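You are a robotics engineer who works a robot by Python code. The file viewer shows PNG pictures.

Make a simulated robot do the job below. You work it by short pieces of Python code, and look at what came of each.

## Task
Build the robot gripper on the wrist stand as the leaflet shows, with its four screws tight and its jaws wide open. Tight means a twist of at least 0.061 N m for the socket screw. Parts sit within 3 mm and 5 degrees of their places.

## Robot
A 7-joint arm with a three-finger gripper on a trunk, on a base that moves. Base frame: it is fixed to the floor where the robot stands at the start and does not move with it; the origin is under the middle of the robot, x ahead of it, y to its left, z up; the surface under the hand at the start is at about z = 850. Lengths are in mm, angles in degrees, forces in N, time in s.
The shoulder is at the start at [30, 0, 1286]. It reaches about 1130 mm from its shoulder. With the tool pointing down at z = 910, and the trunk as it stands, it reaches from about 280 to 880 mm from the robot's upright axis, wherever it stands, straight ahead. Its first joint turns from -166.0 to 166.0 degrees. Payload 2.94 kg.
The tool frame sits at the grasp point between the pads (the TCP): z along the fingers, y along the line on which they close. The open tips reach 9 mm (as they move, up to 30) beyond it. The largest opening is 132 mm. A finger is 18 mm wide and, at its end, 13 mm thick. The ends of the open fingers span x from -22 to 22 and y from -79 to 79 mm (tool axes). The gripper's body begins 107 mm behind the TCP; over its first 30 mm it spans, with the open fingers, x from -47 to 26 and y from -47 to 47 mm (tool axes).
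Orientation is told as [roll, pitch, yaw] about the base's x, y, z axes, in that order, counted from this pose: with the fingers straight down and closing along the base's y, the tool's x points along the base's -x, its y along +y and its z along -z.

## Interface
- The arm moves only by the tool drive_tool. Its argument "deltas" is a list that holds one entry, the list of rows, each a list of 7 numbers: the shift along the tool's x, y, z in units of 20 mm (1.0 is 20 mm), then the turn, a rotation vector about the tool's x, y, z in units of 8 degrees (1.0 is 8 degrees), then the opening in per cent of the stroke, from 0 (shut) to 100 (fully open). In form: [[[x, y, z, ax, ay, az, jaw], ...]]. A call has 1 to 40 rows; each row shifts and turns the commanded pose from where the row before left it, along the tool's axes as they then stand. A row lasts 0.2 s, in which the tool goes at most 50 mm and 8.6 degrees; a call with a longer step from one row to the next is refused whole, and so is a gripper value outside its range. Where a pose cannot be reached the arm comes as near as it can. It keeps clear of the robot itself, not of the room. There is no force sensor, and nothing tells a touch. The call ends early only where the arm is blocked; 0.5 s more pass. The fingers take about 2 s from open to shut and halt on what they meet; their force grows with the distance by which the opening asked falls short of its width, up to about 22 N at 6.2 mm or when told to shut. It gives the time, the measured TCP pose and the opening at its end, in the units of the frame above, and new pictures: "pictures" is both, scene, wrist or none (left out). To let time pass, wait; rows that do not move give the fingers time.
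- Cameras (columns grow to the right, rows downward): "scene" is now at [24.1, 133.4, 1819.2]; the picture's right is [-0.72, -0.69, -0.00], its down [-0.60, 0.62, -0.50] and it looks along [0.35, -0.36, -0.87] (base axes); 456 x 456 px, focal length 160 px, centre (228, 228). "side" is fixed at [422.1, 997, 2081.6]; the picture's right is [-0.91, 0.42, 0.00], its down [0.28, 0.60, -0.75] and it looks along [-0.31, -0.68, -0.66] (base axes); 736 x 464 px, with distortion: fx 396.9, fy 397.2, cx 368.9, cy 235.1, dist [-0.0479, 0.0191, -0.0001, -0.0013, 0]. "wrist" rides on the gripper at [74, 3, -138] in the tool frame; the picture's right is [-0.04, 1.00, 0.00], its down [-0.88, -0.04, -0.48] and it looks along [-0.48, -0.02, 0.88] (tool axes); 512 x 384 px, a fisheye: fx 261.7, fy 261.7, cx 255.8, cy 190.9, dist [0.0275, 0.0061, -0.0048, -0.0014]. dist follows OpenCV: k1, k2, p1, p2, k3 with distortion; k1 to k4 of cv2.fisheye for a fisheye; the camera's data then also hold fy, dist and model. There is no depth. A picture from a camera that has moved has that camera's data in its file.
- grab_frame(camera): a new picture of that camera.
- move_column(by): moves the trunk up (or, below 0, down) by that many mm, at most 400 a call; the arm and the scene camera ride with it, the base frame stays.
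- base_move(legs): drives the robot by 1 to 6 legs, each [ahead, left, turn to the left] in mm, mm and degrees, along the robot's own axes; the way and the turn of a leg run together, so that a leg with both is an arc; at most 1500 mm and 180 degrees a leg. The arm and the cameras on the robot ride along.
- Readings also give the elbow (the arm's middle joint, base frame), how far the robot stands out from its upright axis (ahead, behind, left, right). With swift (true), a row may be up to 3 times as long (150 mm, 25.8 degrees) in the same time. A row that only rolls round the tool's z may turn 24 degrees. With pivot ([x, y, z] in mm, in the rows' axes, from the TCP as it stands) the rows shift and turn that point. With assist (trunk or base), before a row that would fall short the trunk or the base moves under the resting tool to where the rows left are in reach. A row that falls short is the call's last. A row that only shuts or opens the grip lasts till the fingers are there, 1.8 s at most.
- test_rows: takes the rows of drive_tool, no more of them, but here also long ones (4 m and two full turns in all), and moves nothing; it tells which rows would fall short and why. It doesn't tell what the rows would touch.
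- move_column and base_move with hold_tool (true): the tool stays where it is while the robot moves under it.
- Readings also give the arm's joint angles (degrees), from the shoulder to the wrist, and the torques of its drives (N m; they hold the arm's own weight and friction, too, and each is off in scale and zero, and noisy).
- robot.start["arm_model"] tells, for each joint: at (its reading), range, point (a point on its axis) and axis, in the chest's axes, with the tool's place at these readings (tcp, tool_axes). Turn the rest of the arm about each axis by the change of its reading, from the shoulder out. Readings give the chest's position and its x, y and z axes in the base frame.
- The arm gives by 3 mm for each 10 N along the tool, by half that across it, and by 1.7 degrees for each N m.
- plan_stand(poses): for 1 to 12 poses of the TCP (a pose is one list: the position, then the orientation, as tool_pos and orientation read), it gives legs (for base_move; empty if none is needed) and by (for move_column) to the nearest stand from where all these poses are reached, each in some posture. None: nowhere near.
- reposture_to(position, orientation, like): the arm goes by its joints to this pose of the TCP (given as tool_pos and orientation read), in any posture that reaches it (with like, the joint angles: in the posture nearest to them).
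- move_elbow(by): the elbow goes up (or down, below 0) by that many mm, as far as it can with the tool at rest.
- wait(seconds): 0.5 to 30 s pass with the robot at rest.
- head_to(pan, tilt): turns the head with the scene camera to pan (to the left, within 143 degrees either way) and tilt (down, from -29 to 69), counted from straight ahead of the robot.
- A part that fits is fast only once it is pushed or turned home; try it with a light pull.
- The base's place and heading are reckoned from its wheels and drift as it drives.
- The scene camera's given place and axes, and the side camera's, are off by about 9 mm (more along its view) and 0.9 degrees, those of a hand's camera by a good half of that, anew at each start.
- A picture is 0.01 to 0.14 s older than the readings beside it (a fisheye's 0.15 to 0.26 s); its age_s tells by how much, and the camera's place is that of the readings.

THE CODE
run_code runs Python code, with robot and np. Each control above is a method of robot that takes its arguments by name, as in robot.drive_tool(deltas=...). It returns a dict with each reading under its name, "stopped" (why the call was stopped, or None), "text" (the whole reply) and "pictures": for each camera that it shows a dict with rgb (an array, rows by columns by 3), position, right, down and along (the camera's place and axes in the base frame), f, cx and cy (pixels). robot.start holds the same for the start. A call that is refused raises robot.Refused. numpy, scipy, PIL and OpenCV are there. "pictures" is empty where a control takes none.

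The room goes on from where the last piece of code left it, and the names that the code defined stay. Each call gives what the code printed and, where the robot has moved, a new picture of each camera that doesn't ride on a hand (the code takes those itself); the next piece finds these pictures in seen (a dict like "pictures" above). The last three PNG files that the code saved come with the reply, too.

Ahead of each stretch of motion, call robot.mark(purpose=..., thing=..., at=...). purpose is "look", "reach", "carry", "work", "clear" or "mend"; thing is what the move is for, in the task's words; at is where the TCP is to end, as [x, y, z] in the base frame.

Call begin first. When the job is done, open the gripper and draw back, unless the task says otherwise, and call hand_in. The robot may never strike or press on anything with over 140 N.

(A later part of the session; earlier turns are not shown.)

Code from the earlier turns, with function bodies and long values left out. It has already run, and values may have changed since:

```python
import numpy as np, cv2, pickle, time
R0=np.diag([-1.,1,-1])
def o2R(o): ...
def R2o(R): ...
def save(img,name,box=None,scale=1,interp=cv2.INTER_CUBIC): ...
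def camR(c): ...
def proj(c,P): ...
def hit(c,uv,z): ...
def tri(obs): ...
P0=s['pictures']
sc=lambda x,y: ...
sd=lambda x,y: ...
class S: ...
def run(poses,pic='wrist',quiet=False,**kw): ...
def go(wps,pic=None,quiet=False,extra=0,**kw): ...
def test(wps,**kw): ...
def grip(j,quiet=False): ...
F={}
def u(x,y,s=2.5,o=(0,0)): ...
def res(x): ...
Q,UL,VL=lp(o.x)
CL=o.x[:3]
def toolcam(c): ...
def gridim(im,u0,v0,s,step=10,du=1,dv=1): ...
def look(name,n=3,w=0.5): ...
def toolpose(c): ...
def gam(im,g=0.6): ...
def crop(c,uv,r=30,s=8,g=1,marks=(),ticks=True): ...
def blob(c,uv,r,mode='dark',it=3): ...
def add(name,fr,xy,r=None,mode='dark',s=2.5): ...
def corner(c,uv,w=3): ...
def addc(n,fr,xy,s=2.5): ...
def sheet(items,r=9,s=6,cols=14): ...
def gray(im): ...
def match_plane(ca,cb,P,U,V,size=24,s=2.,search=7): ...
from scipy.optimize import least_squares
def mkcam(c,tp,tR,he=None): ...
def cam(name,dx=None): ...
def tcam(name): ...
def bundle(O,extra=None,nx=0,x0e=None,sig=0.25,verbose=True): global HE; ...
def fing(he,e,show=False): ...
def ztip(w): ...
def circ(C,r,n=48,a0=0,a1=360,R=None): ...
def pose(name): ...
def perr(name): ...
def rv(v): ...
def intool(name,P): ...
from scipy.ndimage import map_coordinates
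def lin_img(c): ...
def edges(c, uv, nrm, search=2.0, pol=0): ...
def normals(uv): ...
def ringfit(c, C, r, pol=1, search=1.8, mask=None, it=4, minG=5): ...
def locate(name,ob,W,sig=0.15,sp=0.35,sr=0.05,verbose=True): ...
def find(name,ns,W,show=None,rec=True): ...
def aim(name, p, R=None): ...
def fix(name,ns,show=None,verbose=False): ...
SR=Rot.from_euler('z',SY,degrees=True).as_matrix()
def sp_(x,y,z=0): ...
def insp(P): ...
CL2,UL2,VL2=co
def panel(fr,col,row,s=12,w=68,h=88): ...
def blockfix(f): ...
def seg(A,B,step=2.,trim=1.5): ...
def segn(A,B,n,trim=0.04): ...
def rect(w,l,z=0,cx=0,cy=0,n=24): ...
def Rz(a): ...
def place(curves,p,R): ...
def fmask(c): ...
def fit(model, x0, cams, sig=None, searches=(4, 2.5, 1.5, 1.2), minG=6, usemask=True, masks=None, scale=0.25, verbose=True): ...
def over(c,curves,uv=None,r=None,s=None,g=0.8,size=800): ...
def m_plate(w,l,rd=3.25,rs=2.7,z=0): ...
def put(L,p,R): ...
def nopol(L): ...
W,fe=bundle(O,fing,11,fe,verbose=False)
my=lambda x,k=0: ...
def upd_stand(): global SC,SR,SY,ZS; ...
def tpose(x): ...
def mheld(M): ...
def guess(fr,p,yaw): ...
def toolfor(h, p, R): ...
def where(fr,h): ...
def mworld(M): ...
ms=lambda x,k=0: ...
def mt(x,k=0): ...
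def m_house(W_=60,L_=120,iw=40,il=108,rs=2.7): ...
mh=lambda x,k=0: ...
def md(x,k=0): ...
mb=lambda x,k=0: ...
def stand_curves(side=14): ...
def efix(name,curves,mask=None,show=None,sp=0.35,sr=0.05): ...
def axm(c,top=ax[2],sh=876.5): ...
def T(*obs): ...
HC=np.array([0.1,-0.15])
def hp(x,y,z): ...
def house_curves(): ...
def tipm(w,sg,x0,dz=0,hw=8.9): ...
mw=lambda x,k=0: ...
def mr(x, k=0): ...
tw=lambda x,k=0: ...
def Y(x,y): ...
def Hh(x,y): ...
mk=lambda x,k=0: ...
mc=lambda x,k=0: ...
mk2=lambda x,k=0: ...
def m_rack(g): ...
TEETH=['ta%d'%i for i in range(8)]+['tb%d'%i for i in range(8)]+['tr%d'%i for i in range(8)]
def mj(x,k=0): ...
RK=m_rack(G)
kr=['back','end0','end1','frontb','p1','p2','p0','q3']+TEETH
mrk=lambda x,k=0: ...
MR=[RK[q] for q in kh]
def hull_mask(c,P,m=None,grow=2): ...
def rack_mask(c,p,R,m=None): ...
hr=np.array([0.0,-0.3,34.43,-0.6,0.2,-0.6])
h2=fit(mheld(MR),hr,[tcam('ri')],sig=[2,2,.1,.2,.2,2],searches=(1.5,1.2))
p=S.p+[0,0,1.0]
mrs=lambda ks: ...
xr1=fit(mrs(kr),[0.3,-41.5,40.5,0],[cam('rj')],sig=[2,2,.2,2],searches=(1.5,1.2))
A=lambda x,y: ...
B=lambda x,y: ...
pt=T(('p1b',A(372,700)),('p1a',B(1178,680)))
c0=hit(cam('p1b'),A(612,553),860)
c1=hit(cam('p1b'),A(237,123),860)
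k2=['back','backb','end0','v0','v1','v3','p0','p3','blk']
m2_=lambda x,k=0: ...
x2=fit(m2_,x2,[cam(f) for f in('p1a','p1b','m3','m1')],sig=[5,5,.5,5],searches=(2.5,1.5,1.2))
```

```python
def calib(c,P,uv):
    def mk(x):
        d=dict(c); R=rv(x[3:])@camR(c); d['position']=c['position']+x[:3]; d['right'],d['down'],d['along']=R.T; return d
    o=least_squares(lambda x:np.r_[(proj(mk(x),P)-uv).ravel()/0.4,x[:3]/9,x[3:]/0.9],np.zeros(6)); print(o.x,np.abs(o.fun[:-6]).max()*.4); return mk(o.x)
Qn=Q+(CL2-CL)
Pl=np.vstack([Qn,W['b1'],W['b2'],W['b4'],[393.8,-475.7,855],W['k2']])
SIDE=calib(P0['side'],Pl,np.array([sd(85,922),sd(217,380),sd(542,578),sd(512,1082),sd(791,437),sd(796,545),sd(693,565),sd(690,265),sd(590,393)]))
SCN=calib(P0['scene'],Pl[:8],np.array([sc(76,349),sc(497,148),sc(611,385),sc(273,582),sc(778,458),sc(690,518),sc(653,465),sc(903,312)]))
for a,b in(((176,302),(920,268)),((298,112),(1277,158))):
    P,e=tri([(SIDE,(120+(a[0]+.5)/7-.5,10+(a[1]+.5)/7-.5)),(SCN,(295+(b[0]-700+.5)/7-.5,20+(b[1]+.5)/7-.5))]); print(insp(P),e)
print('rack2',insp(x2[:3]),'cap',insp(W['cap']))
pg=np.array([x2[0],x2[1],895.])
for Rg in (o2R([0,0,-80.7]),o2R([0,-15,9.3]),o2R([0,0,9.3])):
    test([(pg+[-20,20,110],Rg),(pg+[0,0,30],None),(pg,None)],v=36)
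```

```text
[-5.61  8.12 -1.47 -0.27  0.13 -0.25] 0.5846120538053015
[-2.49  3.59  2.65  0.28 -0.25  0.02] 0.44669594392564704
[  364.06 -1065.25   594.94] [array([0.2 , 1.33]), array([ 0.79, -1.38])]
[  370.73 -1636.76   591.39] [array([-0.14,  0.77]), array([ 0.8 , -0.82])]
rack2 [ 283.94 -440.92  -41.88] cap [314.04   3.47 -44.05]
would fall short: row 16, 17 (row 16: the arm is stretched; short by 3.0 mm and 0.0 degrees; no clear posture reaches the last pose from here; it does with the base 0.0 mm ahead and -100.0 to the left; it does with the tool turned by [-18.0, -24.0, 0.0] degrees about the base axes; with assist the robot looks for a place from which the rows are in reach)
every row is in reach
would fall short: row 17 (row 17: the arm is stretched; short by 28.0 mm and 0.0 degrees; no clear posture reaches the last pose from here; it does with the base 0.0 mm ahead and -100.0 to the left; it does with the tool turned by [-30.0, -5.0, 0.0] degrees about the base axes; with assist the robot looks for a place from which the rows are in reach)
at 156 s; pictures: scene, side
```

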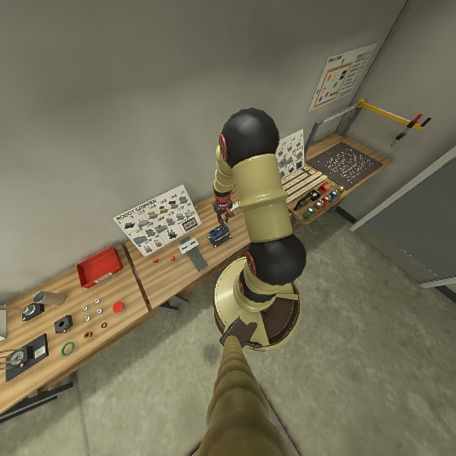

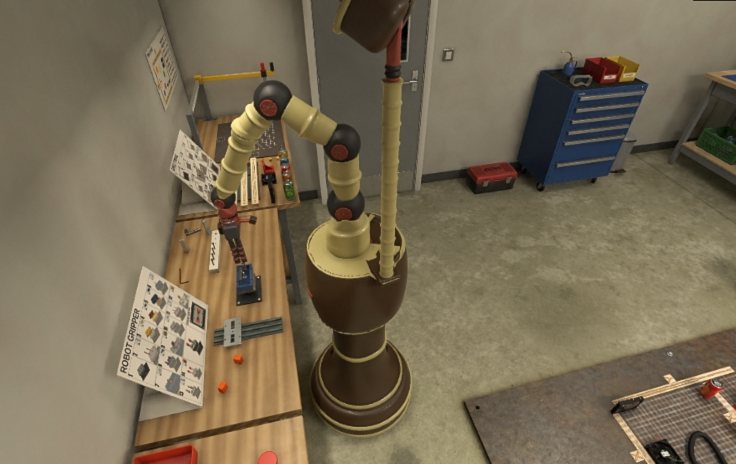

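```python
x2[3]=99.3
R2=o2R([0,-15,x2[3]-90]); gp=np.array([0,0,19.4])
pg=x2[:3]+[0,0,17.5]-R2@gp
robot.mark(purpose='reach',thing='rack',at=list(pg))
a=aim('xa',pg,R2)
go([(a[0]+[-28,8,100],a[1],18),(a[0]+[0,0,55],None),(a[0]+[0,0,30],None)],v=36,acc=9,blend=18,extra=1)
look('sa'); print(perr('sa'))
ks=['back','end1','end1b','p0','p1','p3','q2','v2','v3','blk']+TEETH
m2_=lambda x,k=0: put([RK[q] for q in ks],x[:3],Rz(x[3]))
x=fit(m2_,x2,[cam('sa')],sig=[5,5,.1,5],searches=(3,2,1.2)); 
save(over(cam('sa'),m2_(x),g=0.7,size=1000),'a.png'); save(F['sa']['rgb'],'b.png',None,2)
```

```text
t 161.5 pos [597.1, -657.3, 926.7] ori [0.1, -15.0, 9.3] w 24.0 err [-2.2 -0.4  3.4] [-0.11 -0.04  0.11] 
  q [53.4, 71.0, 14.1, 30.9, 15.9, 57.7, -70.5] tq [-0.03, -45.1, -25.85, -14.69, 0.41, -0.16, 0.11] chest z 1283.4
(array([-1.84, -0.52,  3.01]), array([-0.02,  0.02,  0.09]))
fit [ 602.05 -655.26  859.67   99.19] sd [0.05 0.06 0.09 0.09] n 168 inl 0.77 med 0.24
at 162 s; pictures: scene, side, a.png, b.png
```

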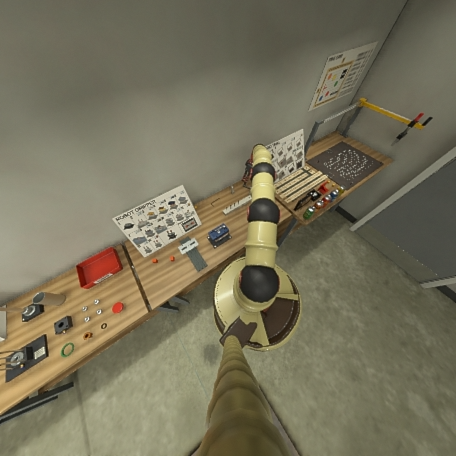

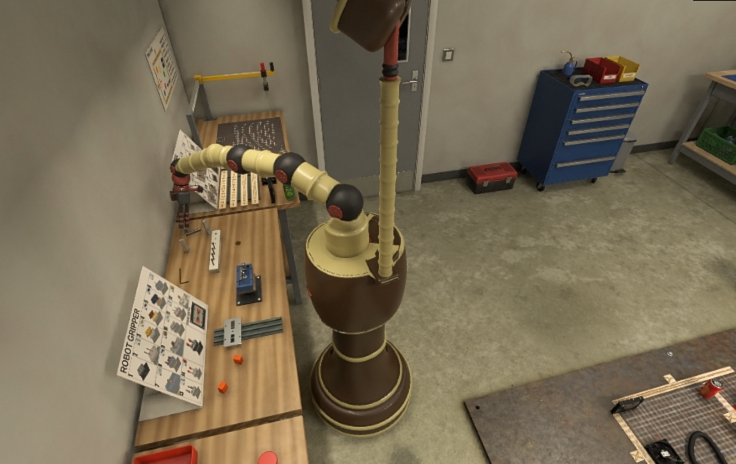

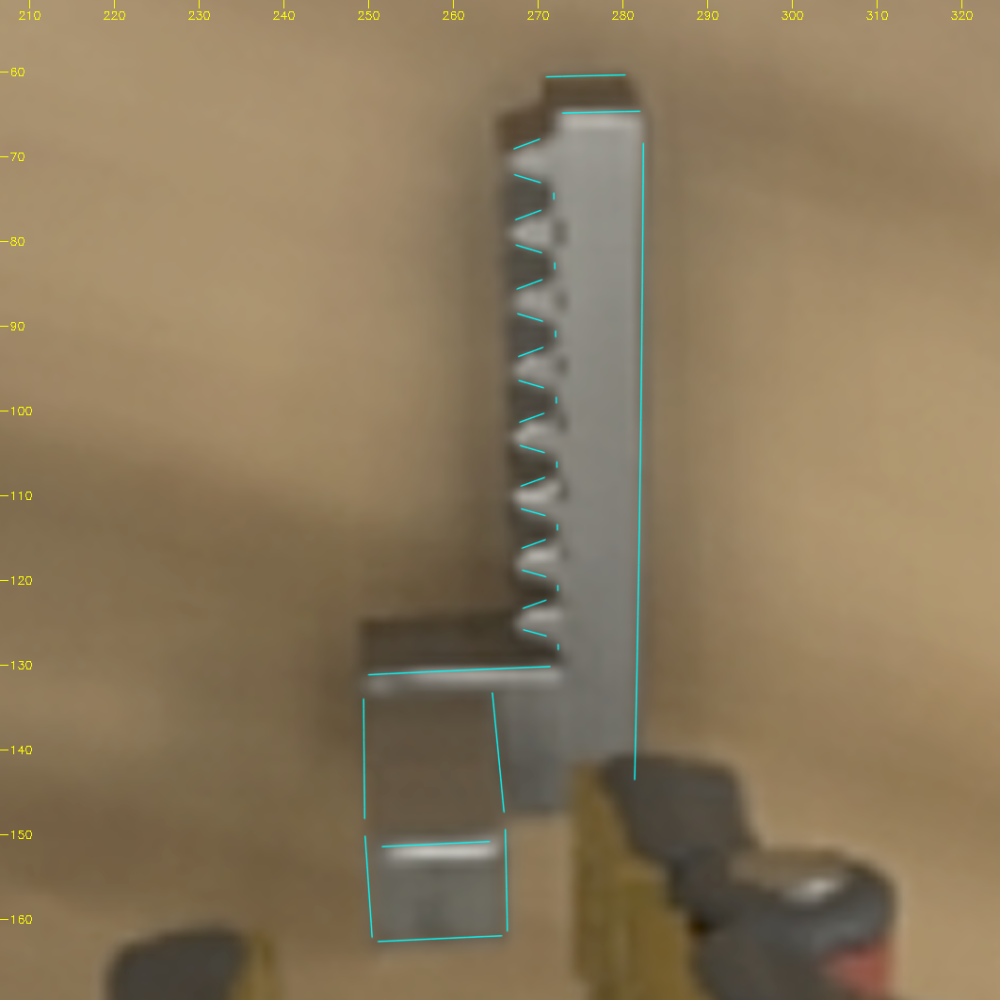

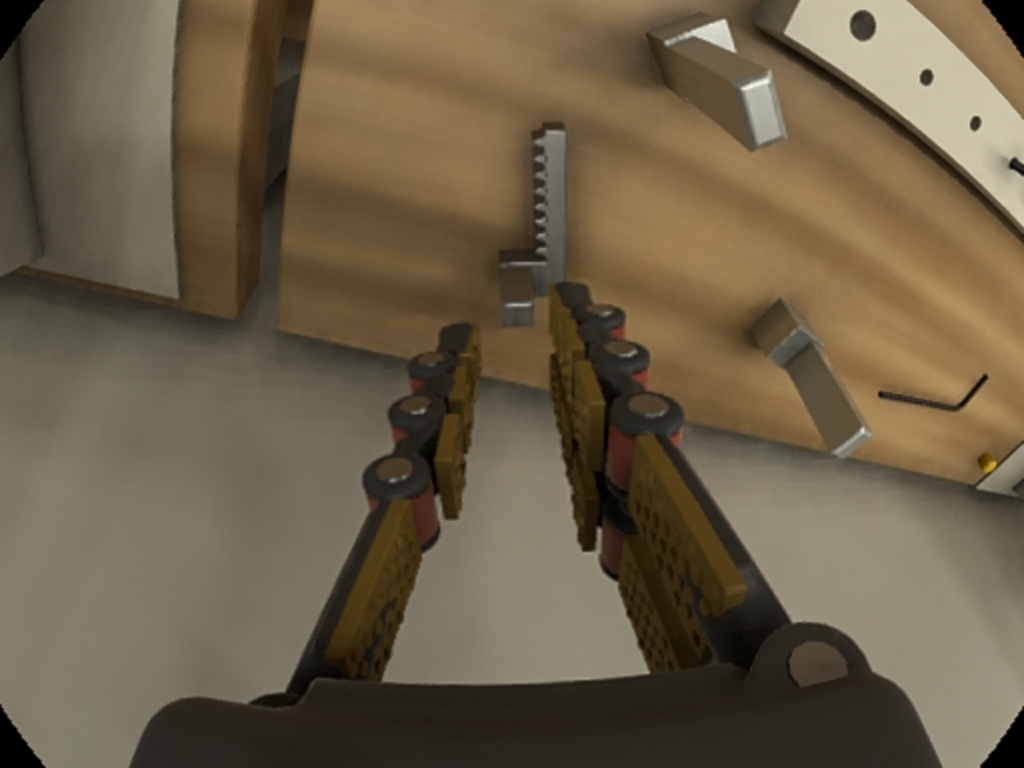

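```python
x2=x.copy(); R2=o2R([0,-15,x2[3]-90]); pg=x2[:3]+[0,0,17.8]-R2@gp
a=aim('sa',pg,R2)
go([(a[0]+[0,0,16],a[1]),a],v=10,acc=5,extra=1)
look('sb'); x=fit(m2_,x2,[cam('sb')],sig=[5,5,.5,5],searches=(3,2,1.2)); print(intool('sb',x[:3]+[0,0,17.5]),perr('sb'))
save(over(cam('sb'),m2_(x),g=0.7,size=900),'a.png')
```

```text
t 163.5 pos [598.7, -655.8, 896.4] ori [0.1, -15.0, 9.3] w 24.0 err [-0.2 -0.3  3.2] [0.07 0.04 0.23] 
  q [53.2, 74.3, 13.4, 29.2, 16.1, 56.8, -70.7] tq [0.62, -45.48, -25.62, -14.37, 0.58, -0.25, -0.02] chest z 1283.4
fit [ 601.58 -654.84  859.4    99.22] sd [0.09 0.05 0.17 0.08] n 159 inl 0.67 med 0.38
[ 1.61  0.13 19.31] (array([-0.72, -0.03,  2.78]), array([0.12, 0.05, 0.19]))
at 164 s; pictures: scene, side, a.png
```

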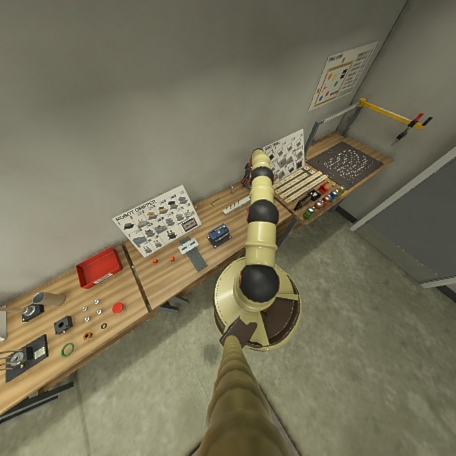

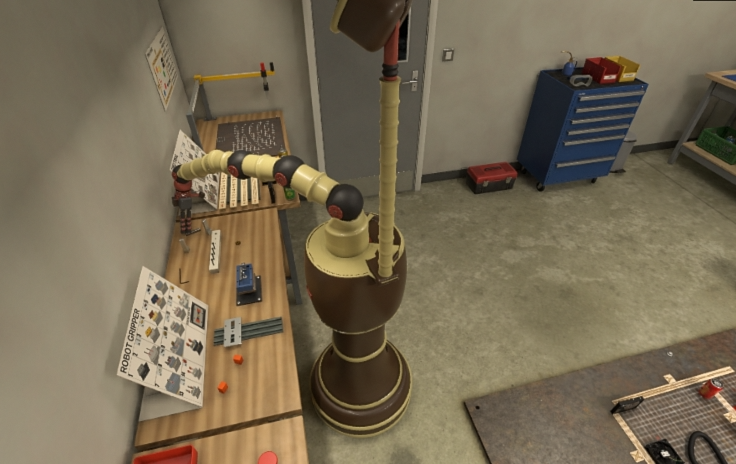

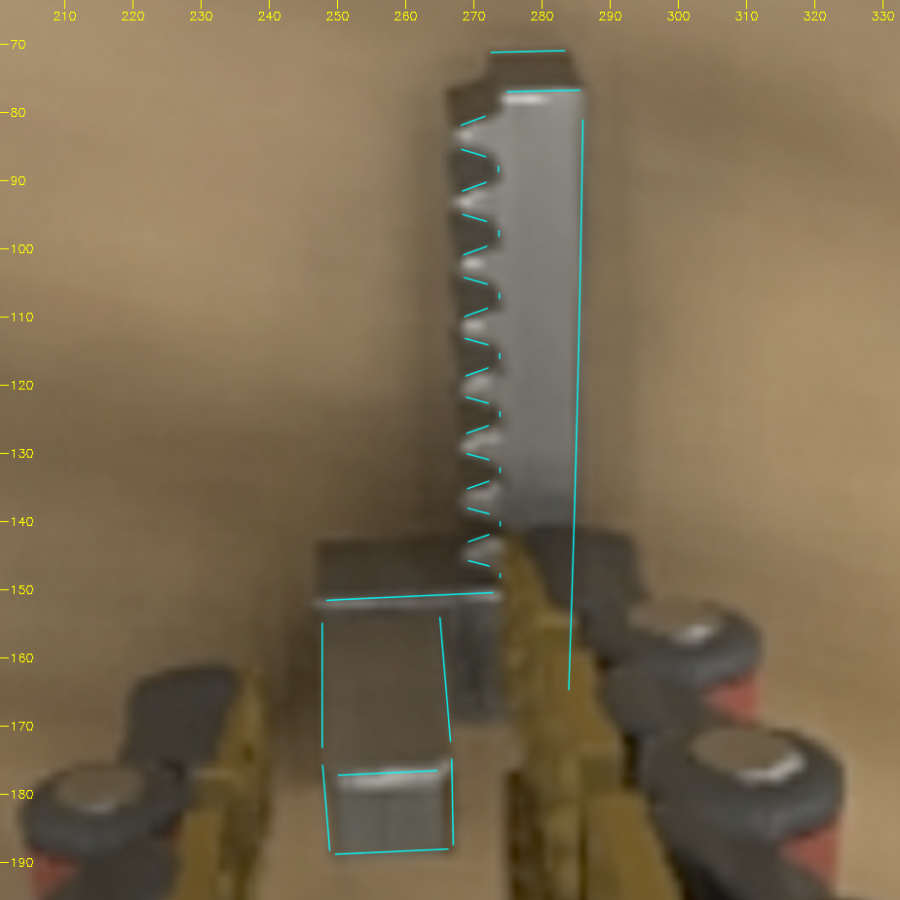

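```python
p=S.p+Rz(x2[3])@[0,1.5,0]
run([(p,S.R,18),(p,S.R,0)],pic=None,quiet=True); look('sc'); print(S.w)
MR2=[RK[q] for q in ks]
g=guess('sc',x[:3],x[3]); print(g)
def tpose(x):
    if len(x)==2: return x
    return x[:3],rv([x[3],x[4],0])@Rz(x[5])@R0.T
def heldfit(fr,M,h0,sig=[2,2,.5,.7,.7,2],**kw):
    # small corrections (in the part's own axes) to the in-tool pose h0=(t,Q)
    t,Q=h0; mk_=lambda d:(t+Q@d[:3],Q@rv(d[3:]))
    d=fit(lambda d,k=0:put(M,*mk_(d)),np.zeros(6),[tcam(fr)],sig=sig,**kw); return mk_(d)
def inhand(fr,p,R):
    P,Rt=pose(fr); return Rt.T@(np.asarray(p)-P),Rt.T@R
hs=heldfit('sc',MR2,inhand('sc',x[:3],Rz(x[3])),searches=(2.5,1.5,1.2)); print(hs[0])
save(over(tcam('sc'),put(MR2,*hs),g=0.7,size=900),'a.png')
RT2=SR@Rz(180)
pg,Rg=toolfor(hs,hp(0,40.0,57.5),RT2); print(pg,R2o(Rg))
a=aim('rj',pg,Rg); p=S.p.copy()
wp=[(p+[-4,4,50],None),(p+[-12,14,115],None),(a[0]+[10,-25,36],a[1]),(a[0]+[0,0,26],None),(a[0],None)]
test(wp,v=32,acc=8,blend=16)
```

```text
12.2
[  5.02   0.2   36.89   0.26  14.92 -89.91]
fit [-0.02 -0.6   0.81 -0.04  1.39  0.42] sd [0.15 0.16 0.21 0.33 0.6  0.2 ] n 110 inl 0.75 med 0.26
[ 4.24  0.19 36.26]
[ 419.12 -134.25  995.2 ] [  1.71 -14.86  77.79]
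every row is in reach
at 166 s; pictures: scene, side, a.png
```

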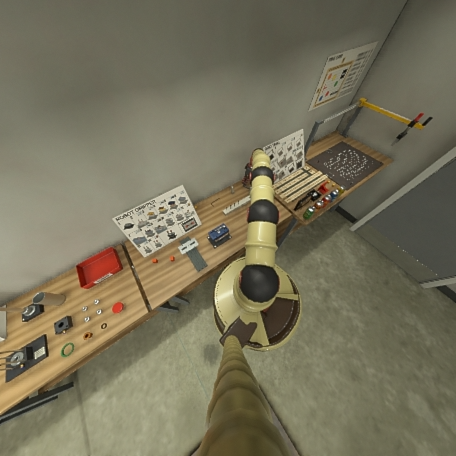

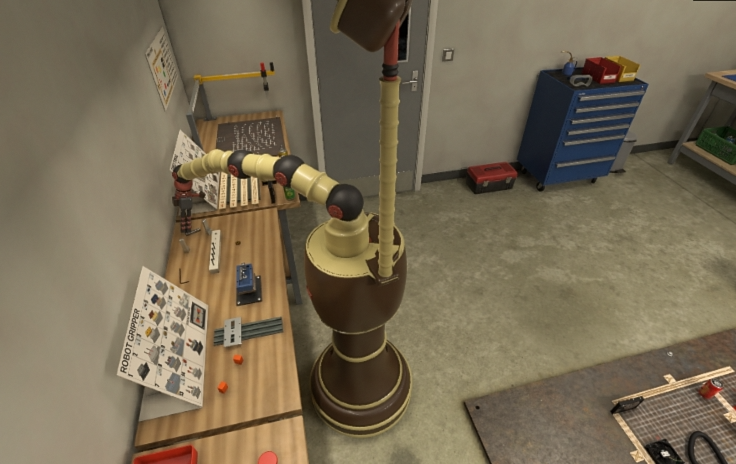

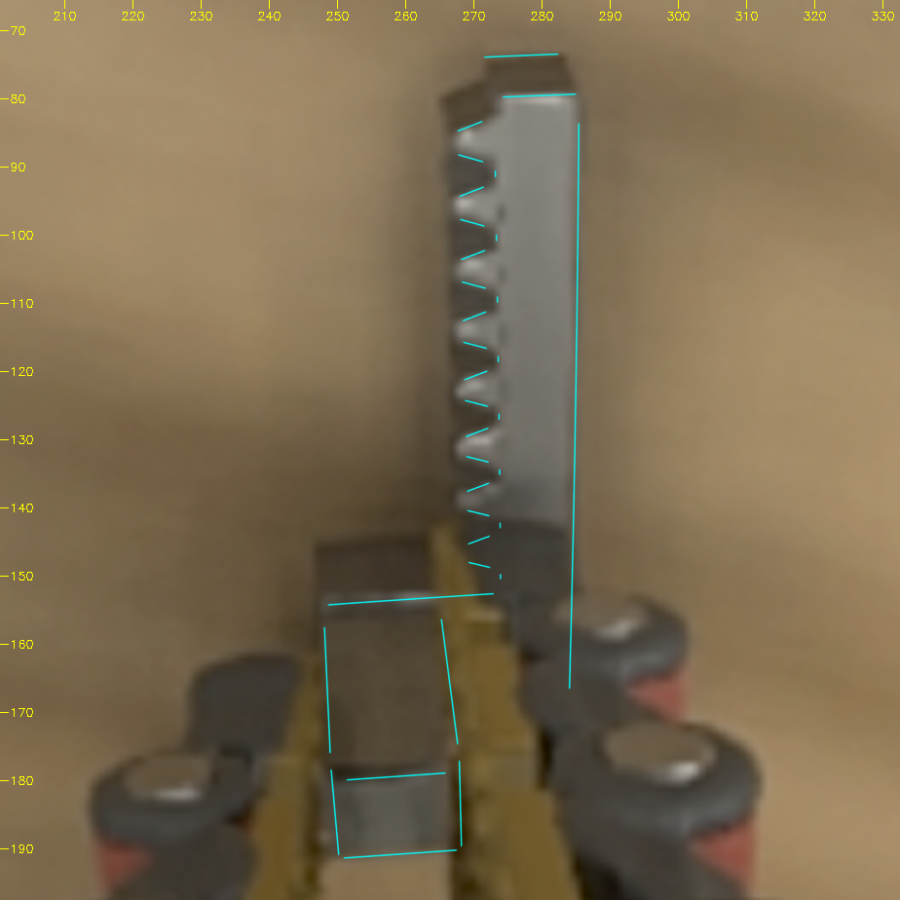

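```python
ks=['back','end1','end1b','p0','blk','blkb']+TEETH
MR2=[RK[q] for q in ks]
hs=heldfit('sc',MR2,inhand('sc',x[:3],Rz(x[3])),sig=[2,2,.1,.03,.03,2],searches=(2.5,1.5,1.2)); print(hs[0])
save(over(tcam('sc'),put(MR2,*hs),g=0.7,size=900),'a.png')
pg,Rg=toolfor(hs,hp(0,40.0,57.5),RT2); print(pg,R2o(Rg))
robot.mark(purpose='carry',thing='rack',at=list(pg-[0,0,17]))
a=aim('rj',pg,Rg); p=S.p.copy()
go([(p+[-4,4,50],None),(p+[-12,14,115],None),(a[0]+[10,-25,36],a[1]),(a[0]+[0,0,26],None),(a[0],None)],v=32,acc=8,blend=16,extra=1)
look('sd'); c=cam('sd'); print(perr('sd'))
save(crop(c,(256,125),100,5,0.7,[proj(c,q) for q in house_curves()]+[proj(tcam('sd'),q) for q in put(MR2,*hs)]),'b.png'); save(c['rgb'],'c.png',None,2)
```

```text
fit [ 0.02 -0.76  0.05  0.    0.    0.43] sd [0.14 0.07 0.1  0.03 0.03 0.19] n 110 inl 0.68 med 0.34
[ 4.28  0.22 37.04]
[ 418.26 -134.27  995.98] [  0.27 -14.92  78.15]
t 171.7 pos [418.8, -134.8, 996.0] ori [0.1, -14.8, 78.2] w 12.2 err [-0.3 -0.2  3.1] [ 0.07 -0.3  -0.11] 
  q [28.4, -0.5, 51.9, 101.7, 26.0, 34.0, -129.2] tq [-0.27, -20.26, -18.71, -8.26, 0.26, 0.36, 0.05] chest z 1276.7
(array([-0.27,  0.27,  3.13]), array([ 0.08, -0.22, -0.13]))
at 172 s; pictures: scene, side, a.png, b.png, c.png
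```

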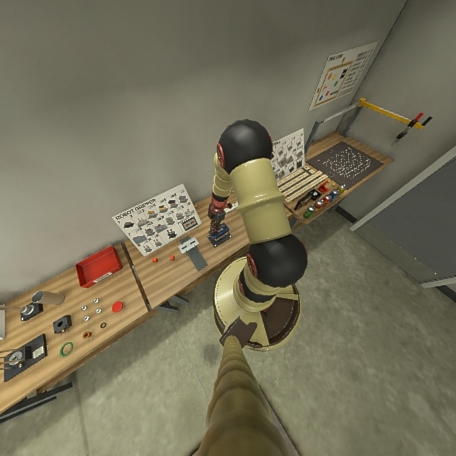

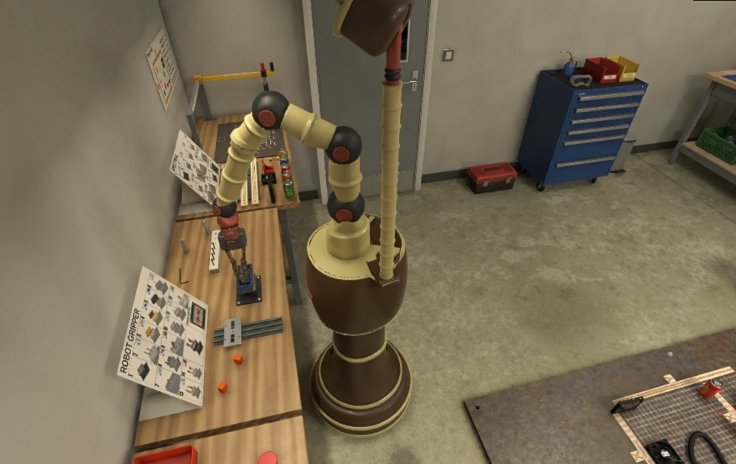

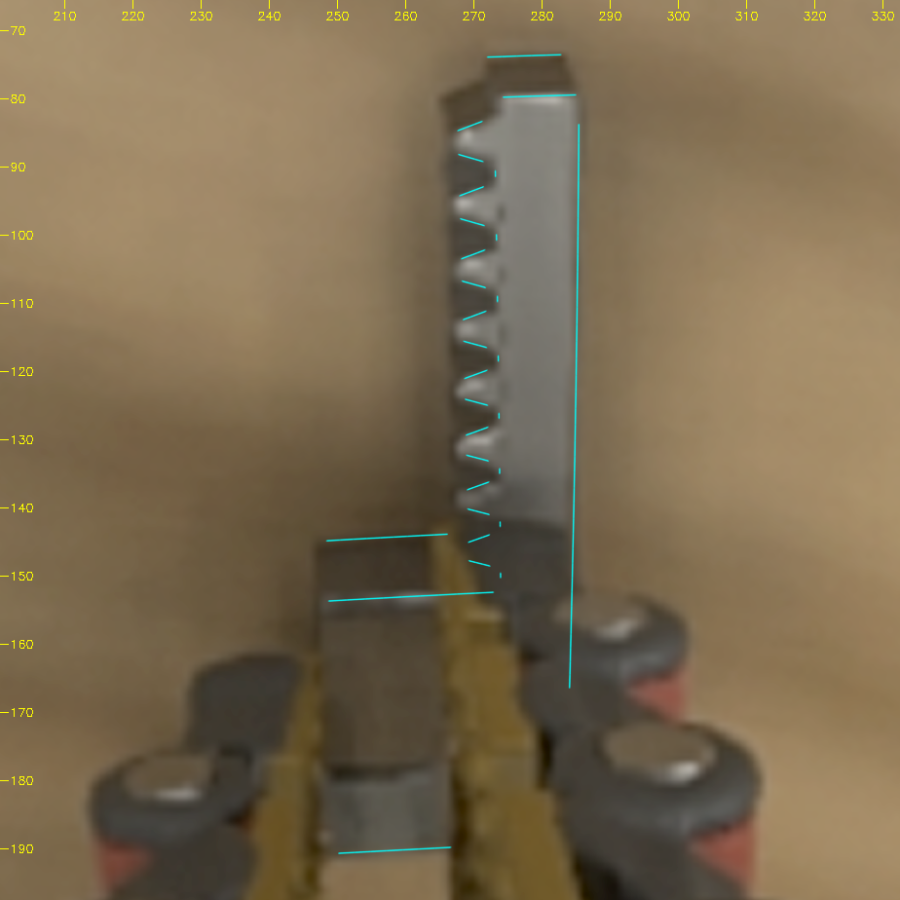

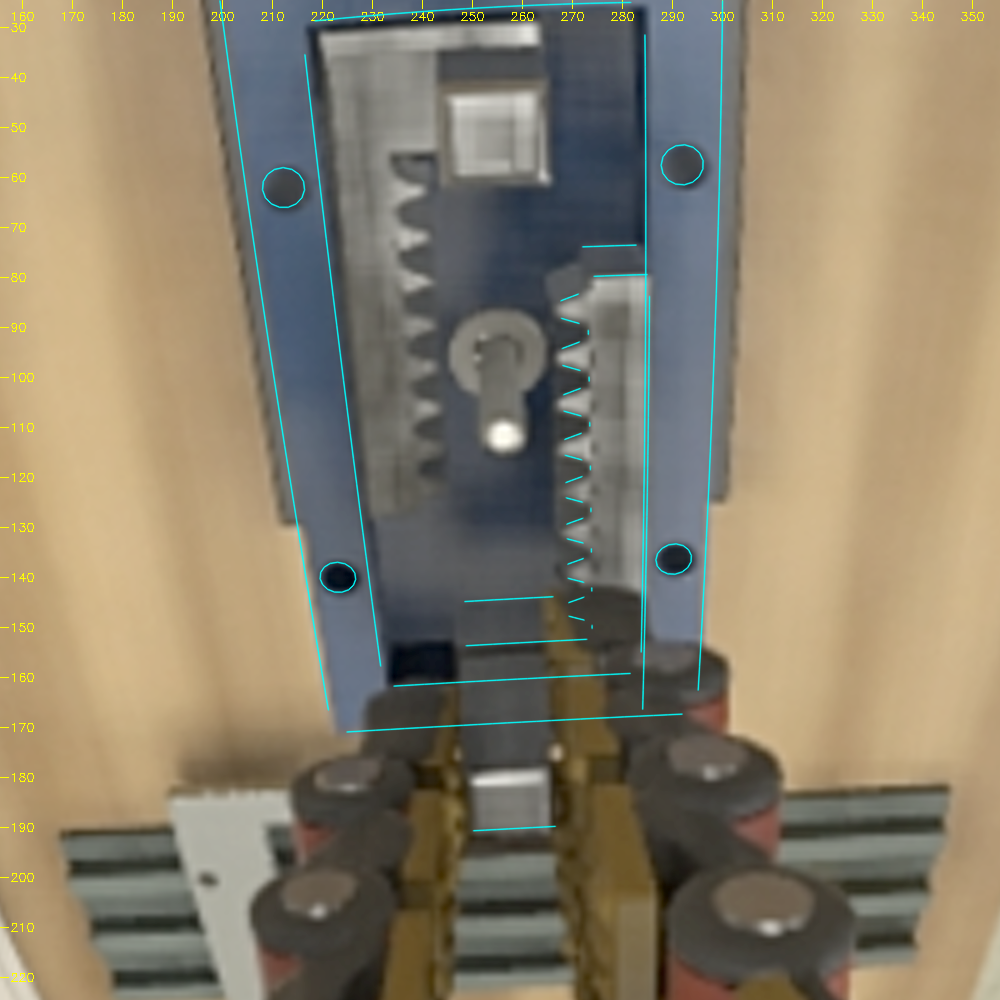

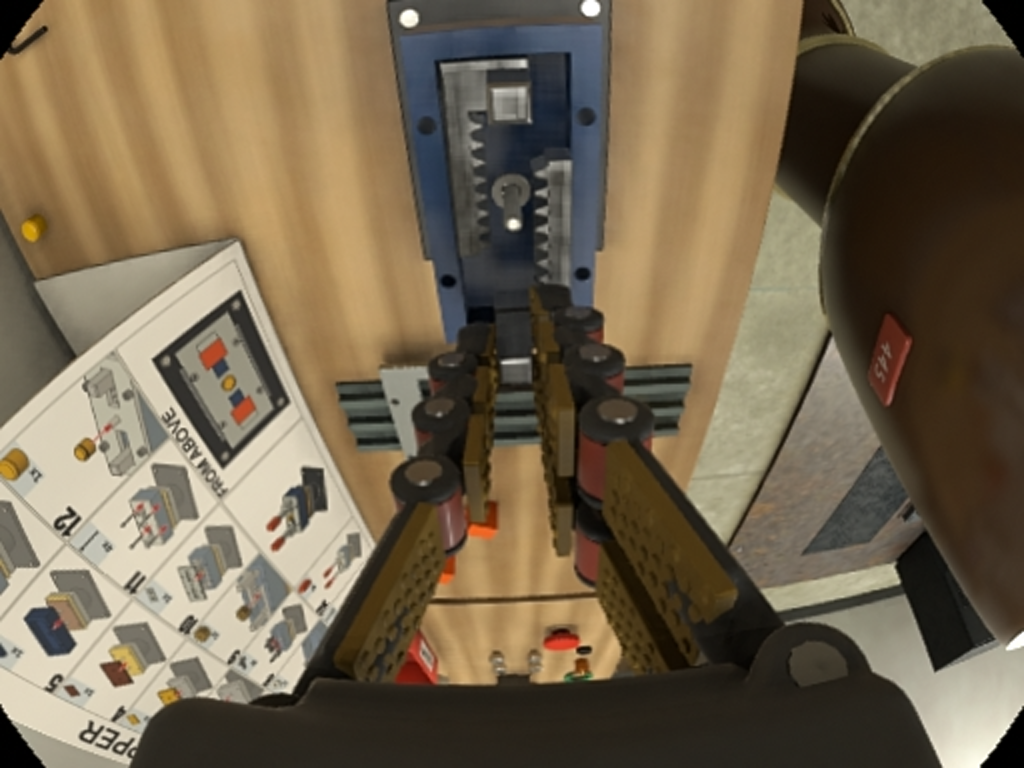

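```python
def meas2(f):
    global hs
    efix(f,house_curves()+[circ(W[n],4.12,24) for n in('b1','b3')],rack_mask(tcam(f),*hs),sp=0.6,sr=0.08)
    h=heldfit(f,MR2,hs,sig=[2,2,.1,.2,.03,2],searches=(1.5,1.2))
    w=where(f,h); print('rack2',w[0]-[*HC,0],w[1])
    return h
h=meas2('sd')
k1=['back','end0','end1','p1','p2','p3','front']+TEETH
xr1=fit(mrs(k1),[-1,-40.6,40.5,-1.1],[cam('sd')],sig=[2,2,.1,2],searches=(1.5,1.2))
c=cam('sd'); save(crop(c,(256,95),72,7,0.7,[proj(c,q) for q in house_curves()+mrs(k1)(xr1)]+[proj(tcam('sd'),q) for q in put(MR2,*h)]),'b.png')
```

```text
sd efix dx [ 0.28 -0.56  0.27 -0.01 -0.02 -0.01] pose [ 419.14 -134.92  996.3 ] [  0.17 -14.79  78.14] err [ 0.01 -0.29  3.4 ] [ 0.07 -0.23 -0.15]
fit [-0.09 -0.09  0.02  0.07  0.   -0.07] sd [0.11 0.09 0.09 0.18 0.03 0.15] n 113 inl 0.69 med 0.39
rack2 [ 1.15 39.54 57.83] [  0.19   0.1  179.89]
fit [ -1.03 -40.86  40.49  -0.87] sd [0.03 0.05 0.09 0.07] n 155 inl 0.74 med 0.29
at 172 s; pictures: b.png
```

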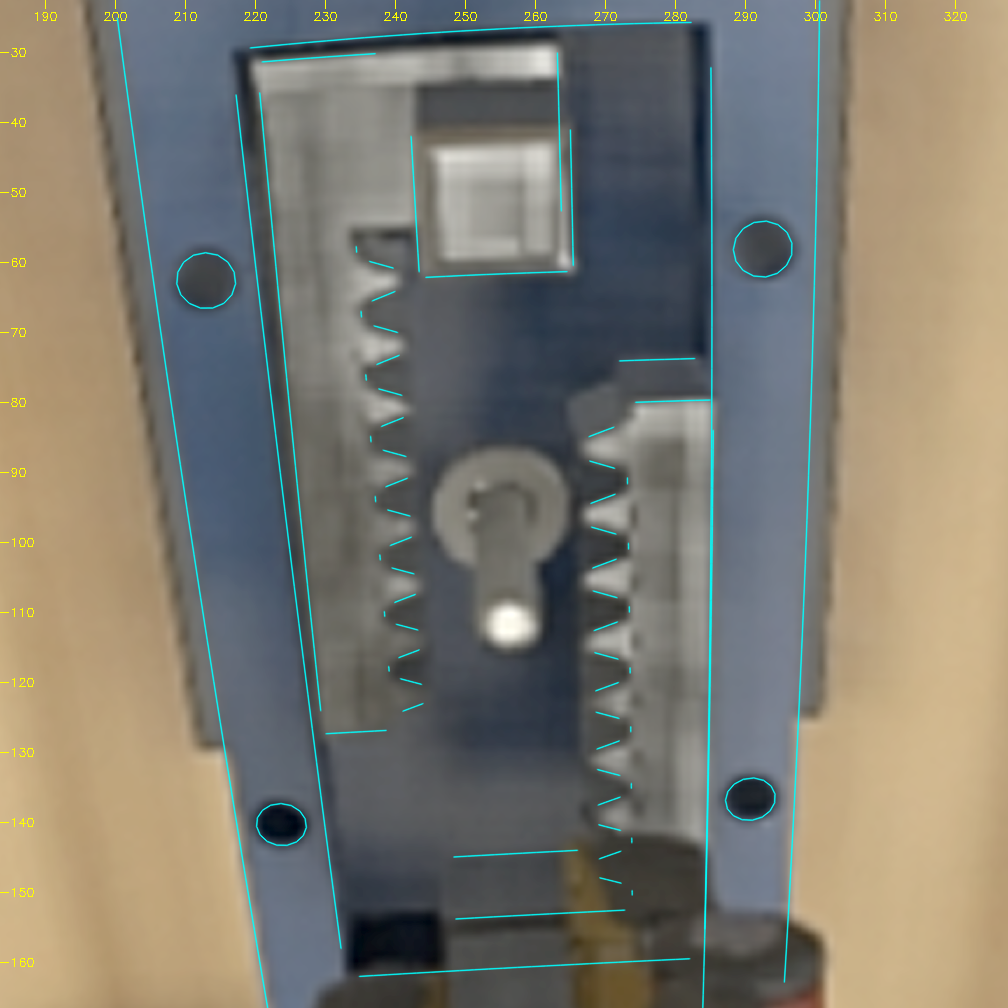

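```python
hs=h
go([aim('sd',*toolfor(hs,hp(0.5,39.8,54.5),RT2)),aim('sd',*toolfor(hs,hp(0.5,39.8,46),RT2))],v=3,acc=2,blend=0,extra=1)
look('se'); h=meas2('se')
c=cam('se'); save(crop(c,(256,105),76,6,0.7),'b.png')
```

```text
t 173.5 pos [418.8, -134.8, 983.8] ori [0.1, -14.8, 78.2] w 12.2 err [ 0.2 -0.4  2.7] [-0.14 -0.36 -0.22] 
  q [28.4, 0.6, 53.0, 100.9, 26.9, 32.7, -130.3] tq [0.62, -21.62, -18.93, -7.92, 0.42, 0.43, -0.07] chest z 1276.7
se efix dx [ 0.13 -0.63 -0.49 -0.01 -0.04  0.02] pose [ 418.89 -134.84  983.74] [  0.18 -14.79  78.14] err [ 0.3  -0.46  2.68] [-0.14 -0.29 -0.27]
fit [ 0.01 -0.27  0.01 -0.09  0.   -0.04] sd [0.1  0.09 0.09 0.19 0.03 0.13] n 102 inl 0.78 med 0.18
rack2 [ 0.89 39.84 45.27] [  0.11   0.09 179.85]
at 174 s; pictures: scene, side, b.png
```

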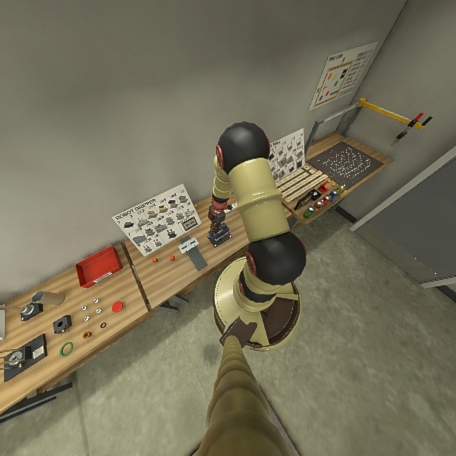

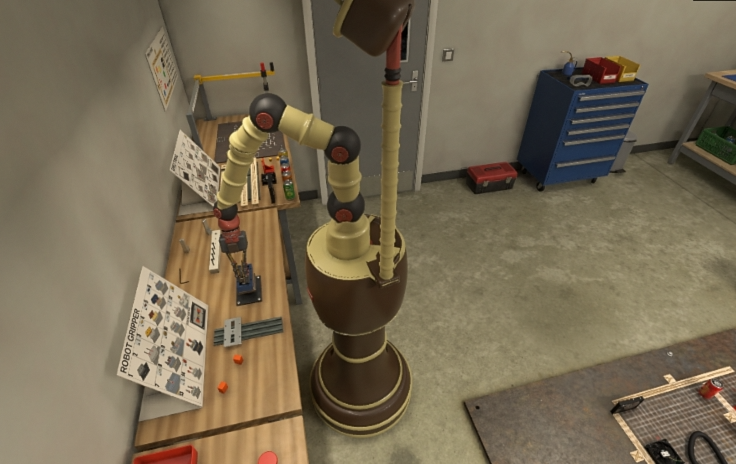

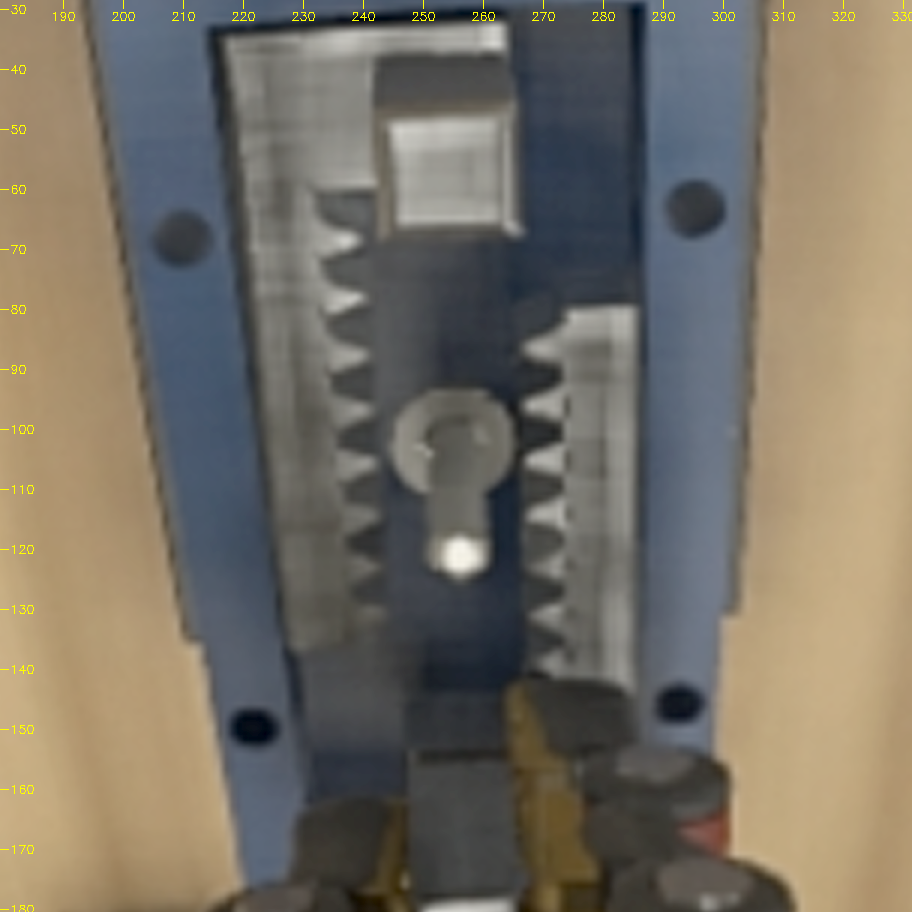

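```python
hs=h
go([aim('se',*toolfor(hs,hp(-0.4,40.85,43.5),RT2)),aim('se',*toolfor(hs,hp(-0.4,40.85,40.2),RT2))],v=2,acc=2,blend=0,extra=1)
look('sf'); h=meas2('sf')
xr1=fit(mrs(k1),xr1,[cam('sf')],sig=[2,2,.1,2],searches=(1.5,1.2))
c=cam('sf'); save(crop(c,(256,105),76,6,0.7),'b.png')
```

```text
t 175.0 pos [418.7, -134.7, 978.4] ori [0.5, -15.1, 78.3] w 12.2 err [ 1.1 -1.5  2.4] [ 0.1  -0.12 -0.17] 
  q [28.6, 1.1, 53.4, 100.5, 27.3, 32.8, -131.0] tq [-0.91, -20.52, -18.08, -7.74, 0.2, 0.69, 0.12] chest z 1276.7
sf efix dx [-0.58  0.14 -0.4   0.01 -0.02  0.01] pose [ 417.83 -134.01  978.35] [  0.59 -15.1   78.25] err [ 0.23 -0.79  2.38] [ 0.12 -0.03 -0.2 ]
fit [-0.06 -0.13 -0.02 -0.08  0.    0.13] sd [0.1  0.09 0.1  0.19 0.03 0.15] n 101 inl 0.76 med 0.26
rack2 [-0.54 40.78 39.9 ] [  -0.29   -0.3  -179.8 ]
fit [ -0.98 -40.92  40.44  -0.87] sd [0.03 0.05 0.09 0.06] n 153 inl 0.69 med 0.26
at 176 s; pictures: scene, side, b.png
```

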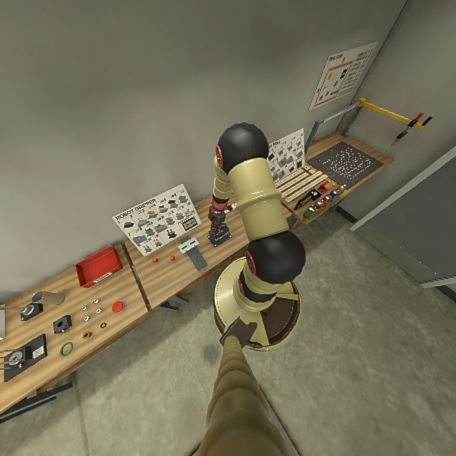

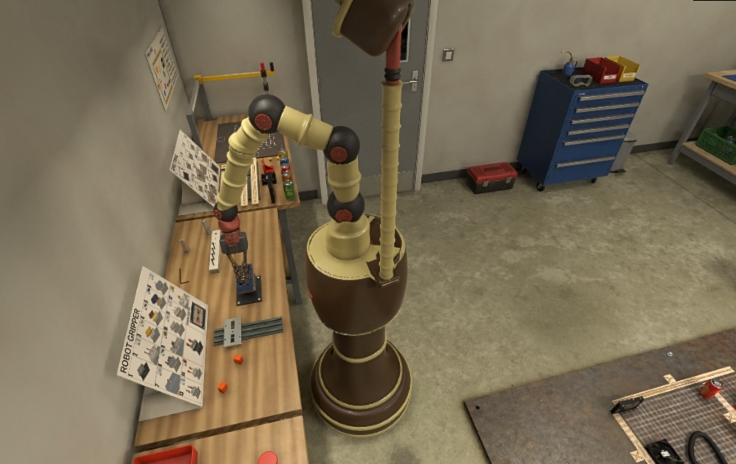

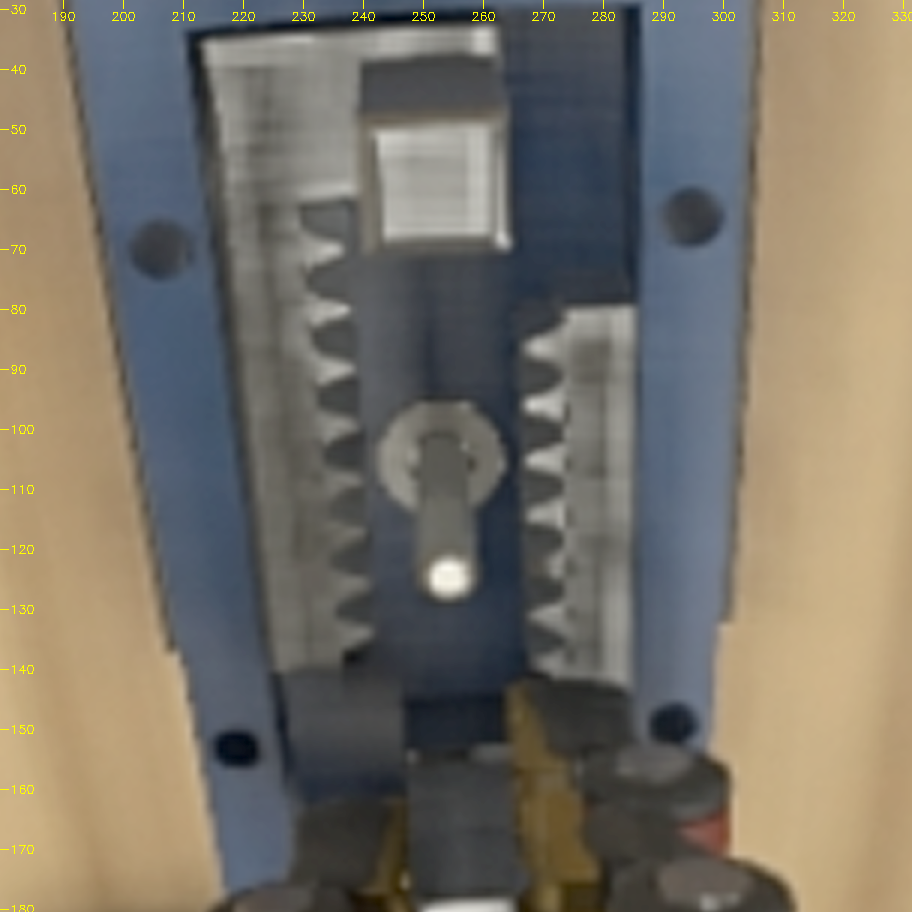

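```python
robot.mark(purpose='clear',thing='rack',at=list(S.mp+[0,0,40]))
grip(17,quiet=True)
go([(S.p+[0,0,42],None)],v=16,acc=8,quiet=True)
look('sg'); efix('sg',house_curves()+[circ(W[n],4.12,24) for n in('b1','b3')],sp=0.6,sr=0.08)
xr1=fit(mrs(k1),xr1,[cam('sg')],sig=[2,2,.1,2],searches=(1.5,1.2))
k2=['back','end1','p0','p1','p3','blk']+TEETH
xr2=fit(mrs(k2),[-0.5,40.8,40.45,180],[cam('sg')],sig=[2,2,.1,2],searches=(2,1.5,1.2))
c=cam('sg'); save(crop(c,(256,90),70,7,0.7,[proj(c,q) for q in mrs(k1)(xr1)+mrs(k2)(xr2)]),'b.png')
def gear_model(ph=0,N=10,ra=12,rf=7.5):
    L=[]
    for i in range(N):
        a=np.radians(ph+i*360/N)
        for sg in(-1,1):
            rr=np.array([9.4,10.1,10.8,11.4]); inv=lambda r:np.tan(np.arccos(np.minimum(9.397/r,1)))-np.arccos(np.minimum(9.397/r,1))
            h=(np.pi/2-0.15)/10+inv(10.)-inv(rr); t=a+sg*h
            L.append(np.stack([rr*np.cos(t),rr*np.sin(t),0*t],1))
    return L+[circ([0,0,0],3.1,20)]
mg=lambda x,k=0: put(gear_model(),x[:3],Rz(x[3]))
def gearphase(c,P,R=np.eye(3),r=10.3):
    a=np.arange(0,360,2.); q=proj(c,circ([0,0,0],r,180,0,358)@R.T+P); im=c['rgb'].astype(float); y_=im[...,0]+im[...,1]-1.5*im[...,2]
    v=map_coordinates(y_,[q[:,1],q[:,0]],order=1); z=(v*np.exp(1j*np.radians(a*10))).sum(); return np.degrees(np.angle(z))/10
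ph=gearphase(cam('p1b'),W['gear']); print(ph,W['gear'])
xg=fit(mg,[*W['gear'],ph],[cam(f) for f in('p1a','p1b','p2a','xa','ha')],searches=(1.2,1.2))
save(np.hstack([over(cam(f),mg(xg),g=0.9,size=550) for f in('p1b','xa','ha')]),'a.png')
```

```text
sg efix dx [-0.39 -0.46  0.28  0.01  0.02  0.  ] pose [ 418.05 -133.7  1020.95] [  0.64 -15.06  78.22] err [ 0.46 -0.48  2.98] [ 0.09  0.02 -0.21]
fit [ -1.06 -40.71  40.4   -0.83] sd [0.04 0.05 0.09 0.08] n 162 inl 0.76 med 0.27
fit [ -0.11  40.02  40.4  179.76] sd [0.06 0.07 0.1  0.1 ] n 157 inl 0.69 med 0.29
3.7291368987400175 [ 393.44 -474.86  859.26]
fit [ 393.42 -474.82  858.86    4.09] sd [0.02 0.02 0.07 0.08] n 471 inl 0.91 med 0.12
at 178 s; pictures: scene, side, b.png, a.png
```

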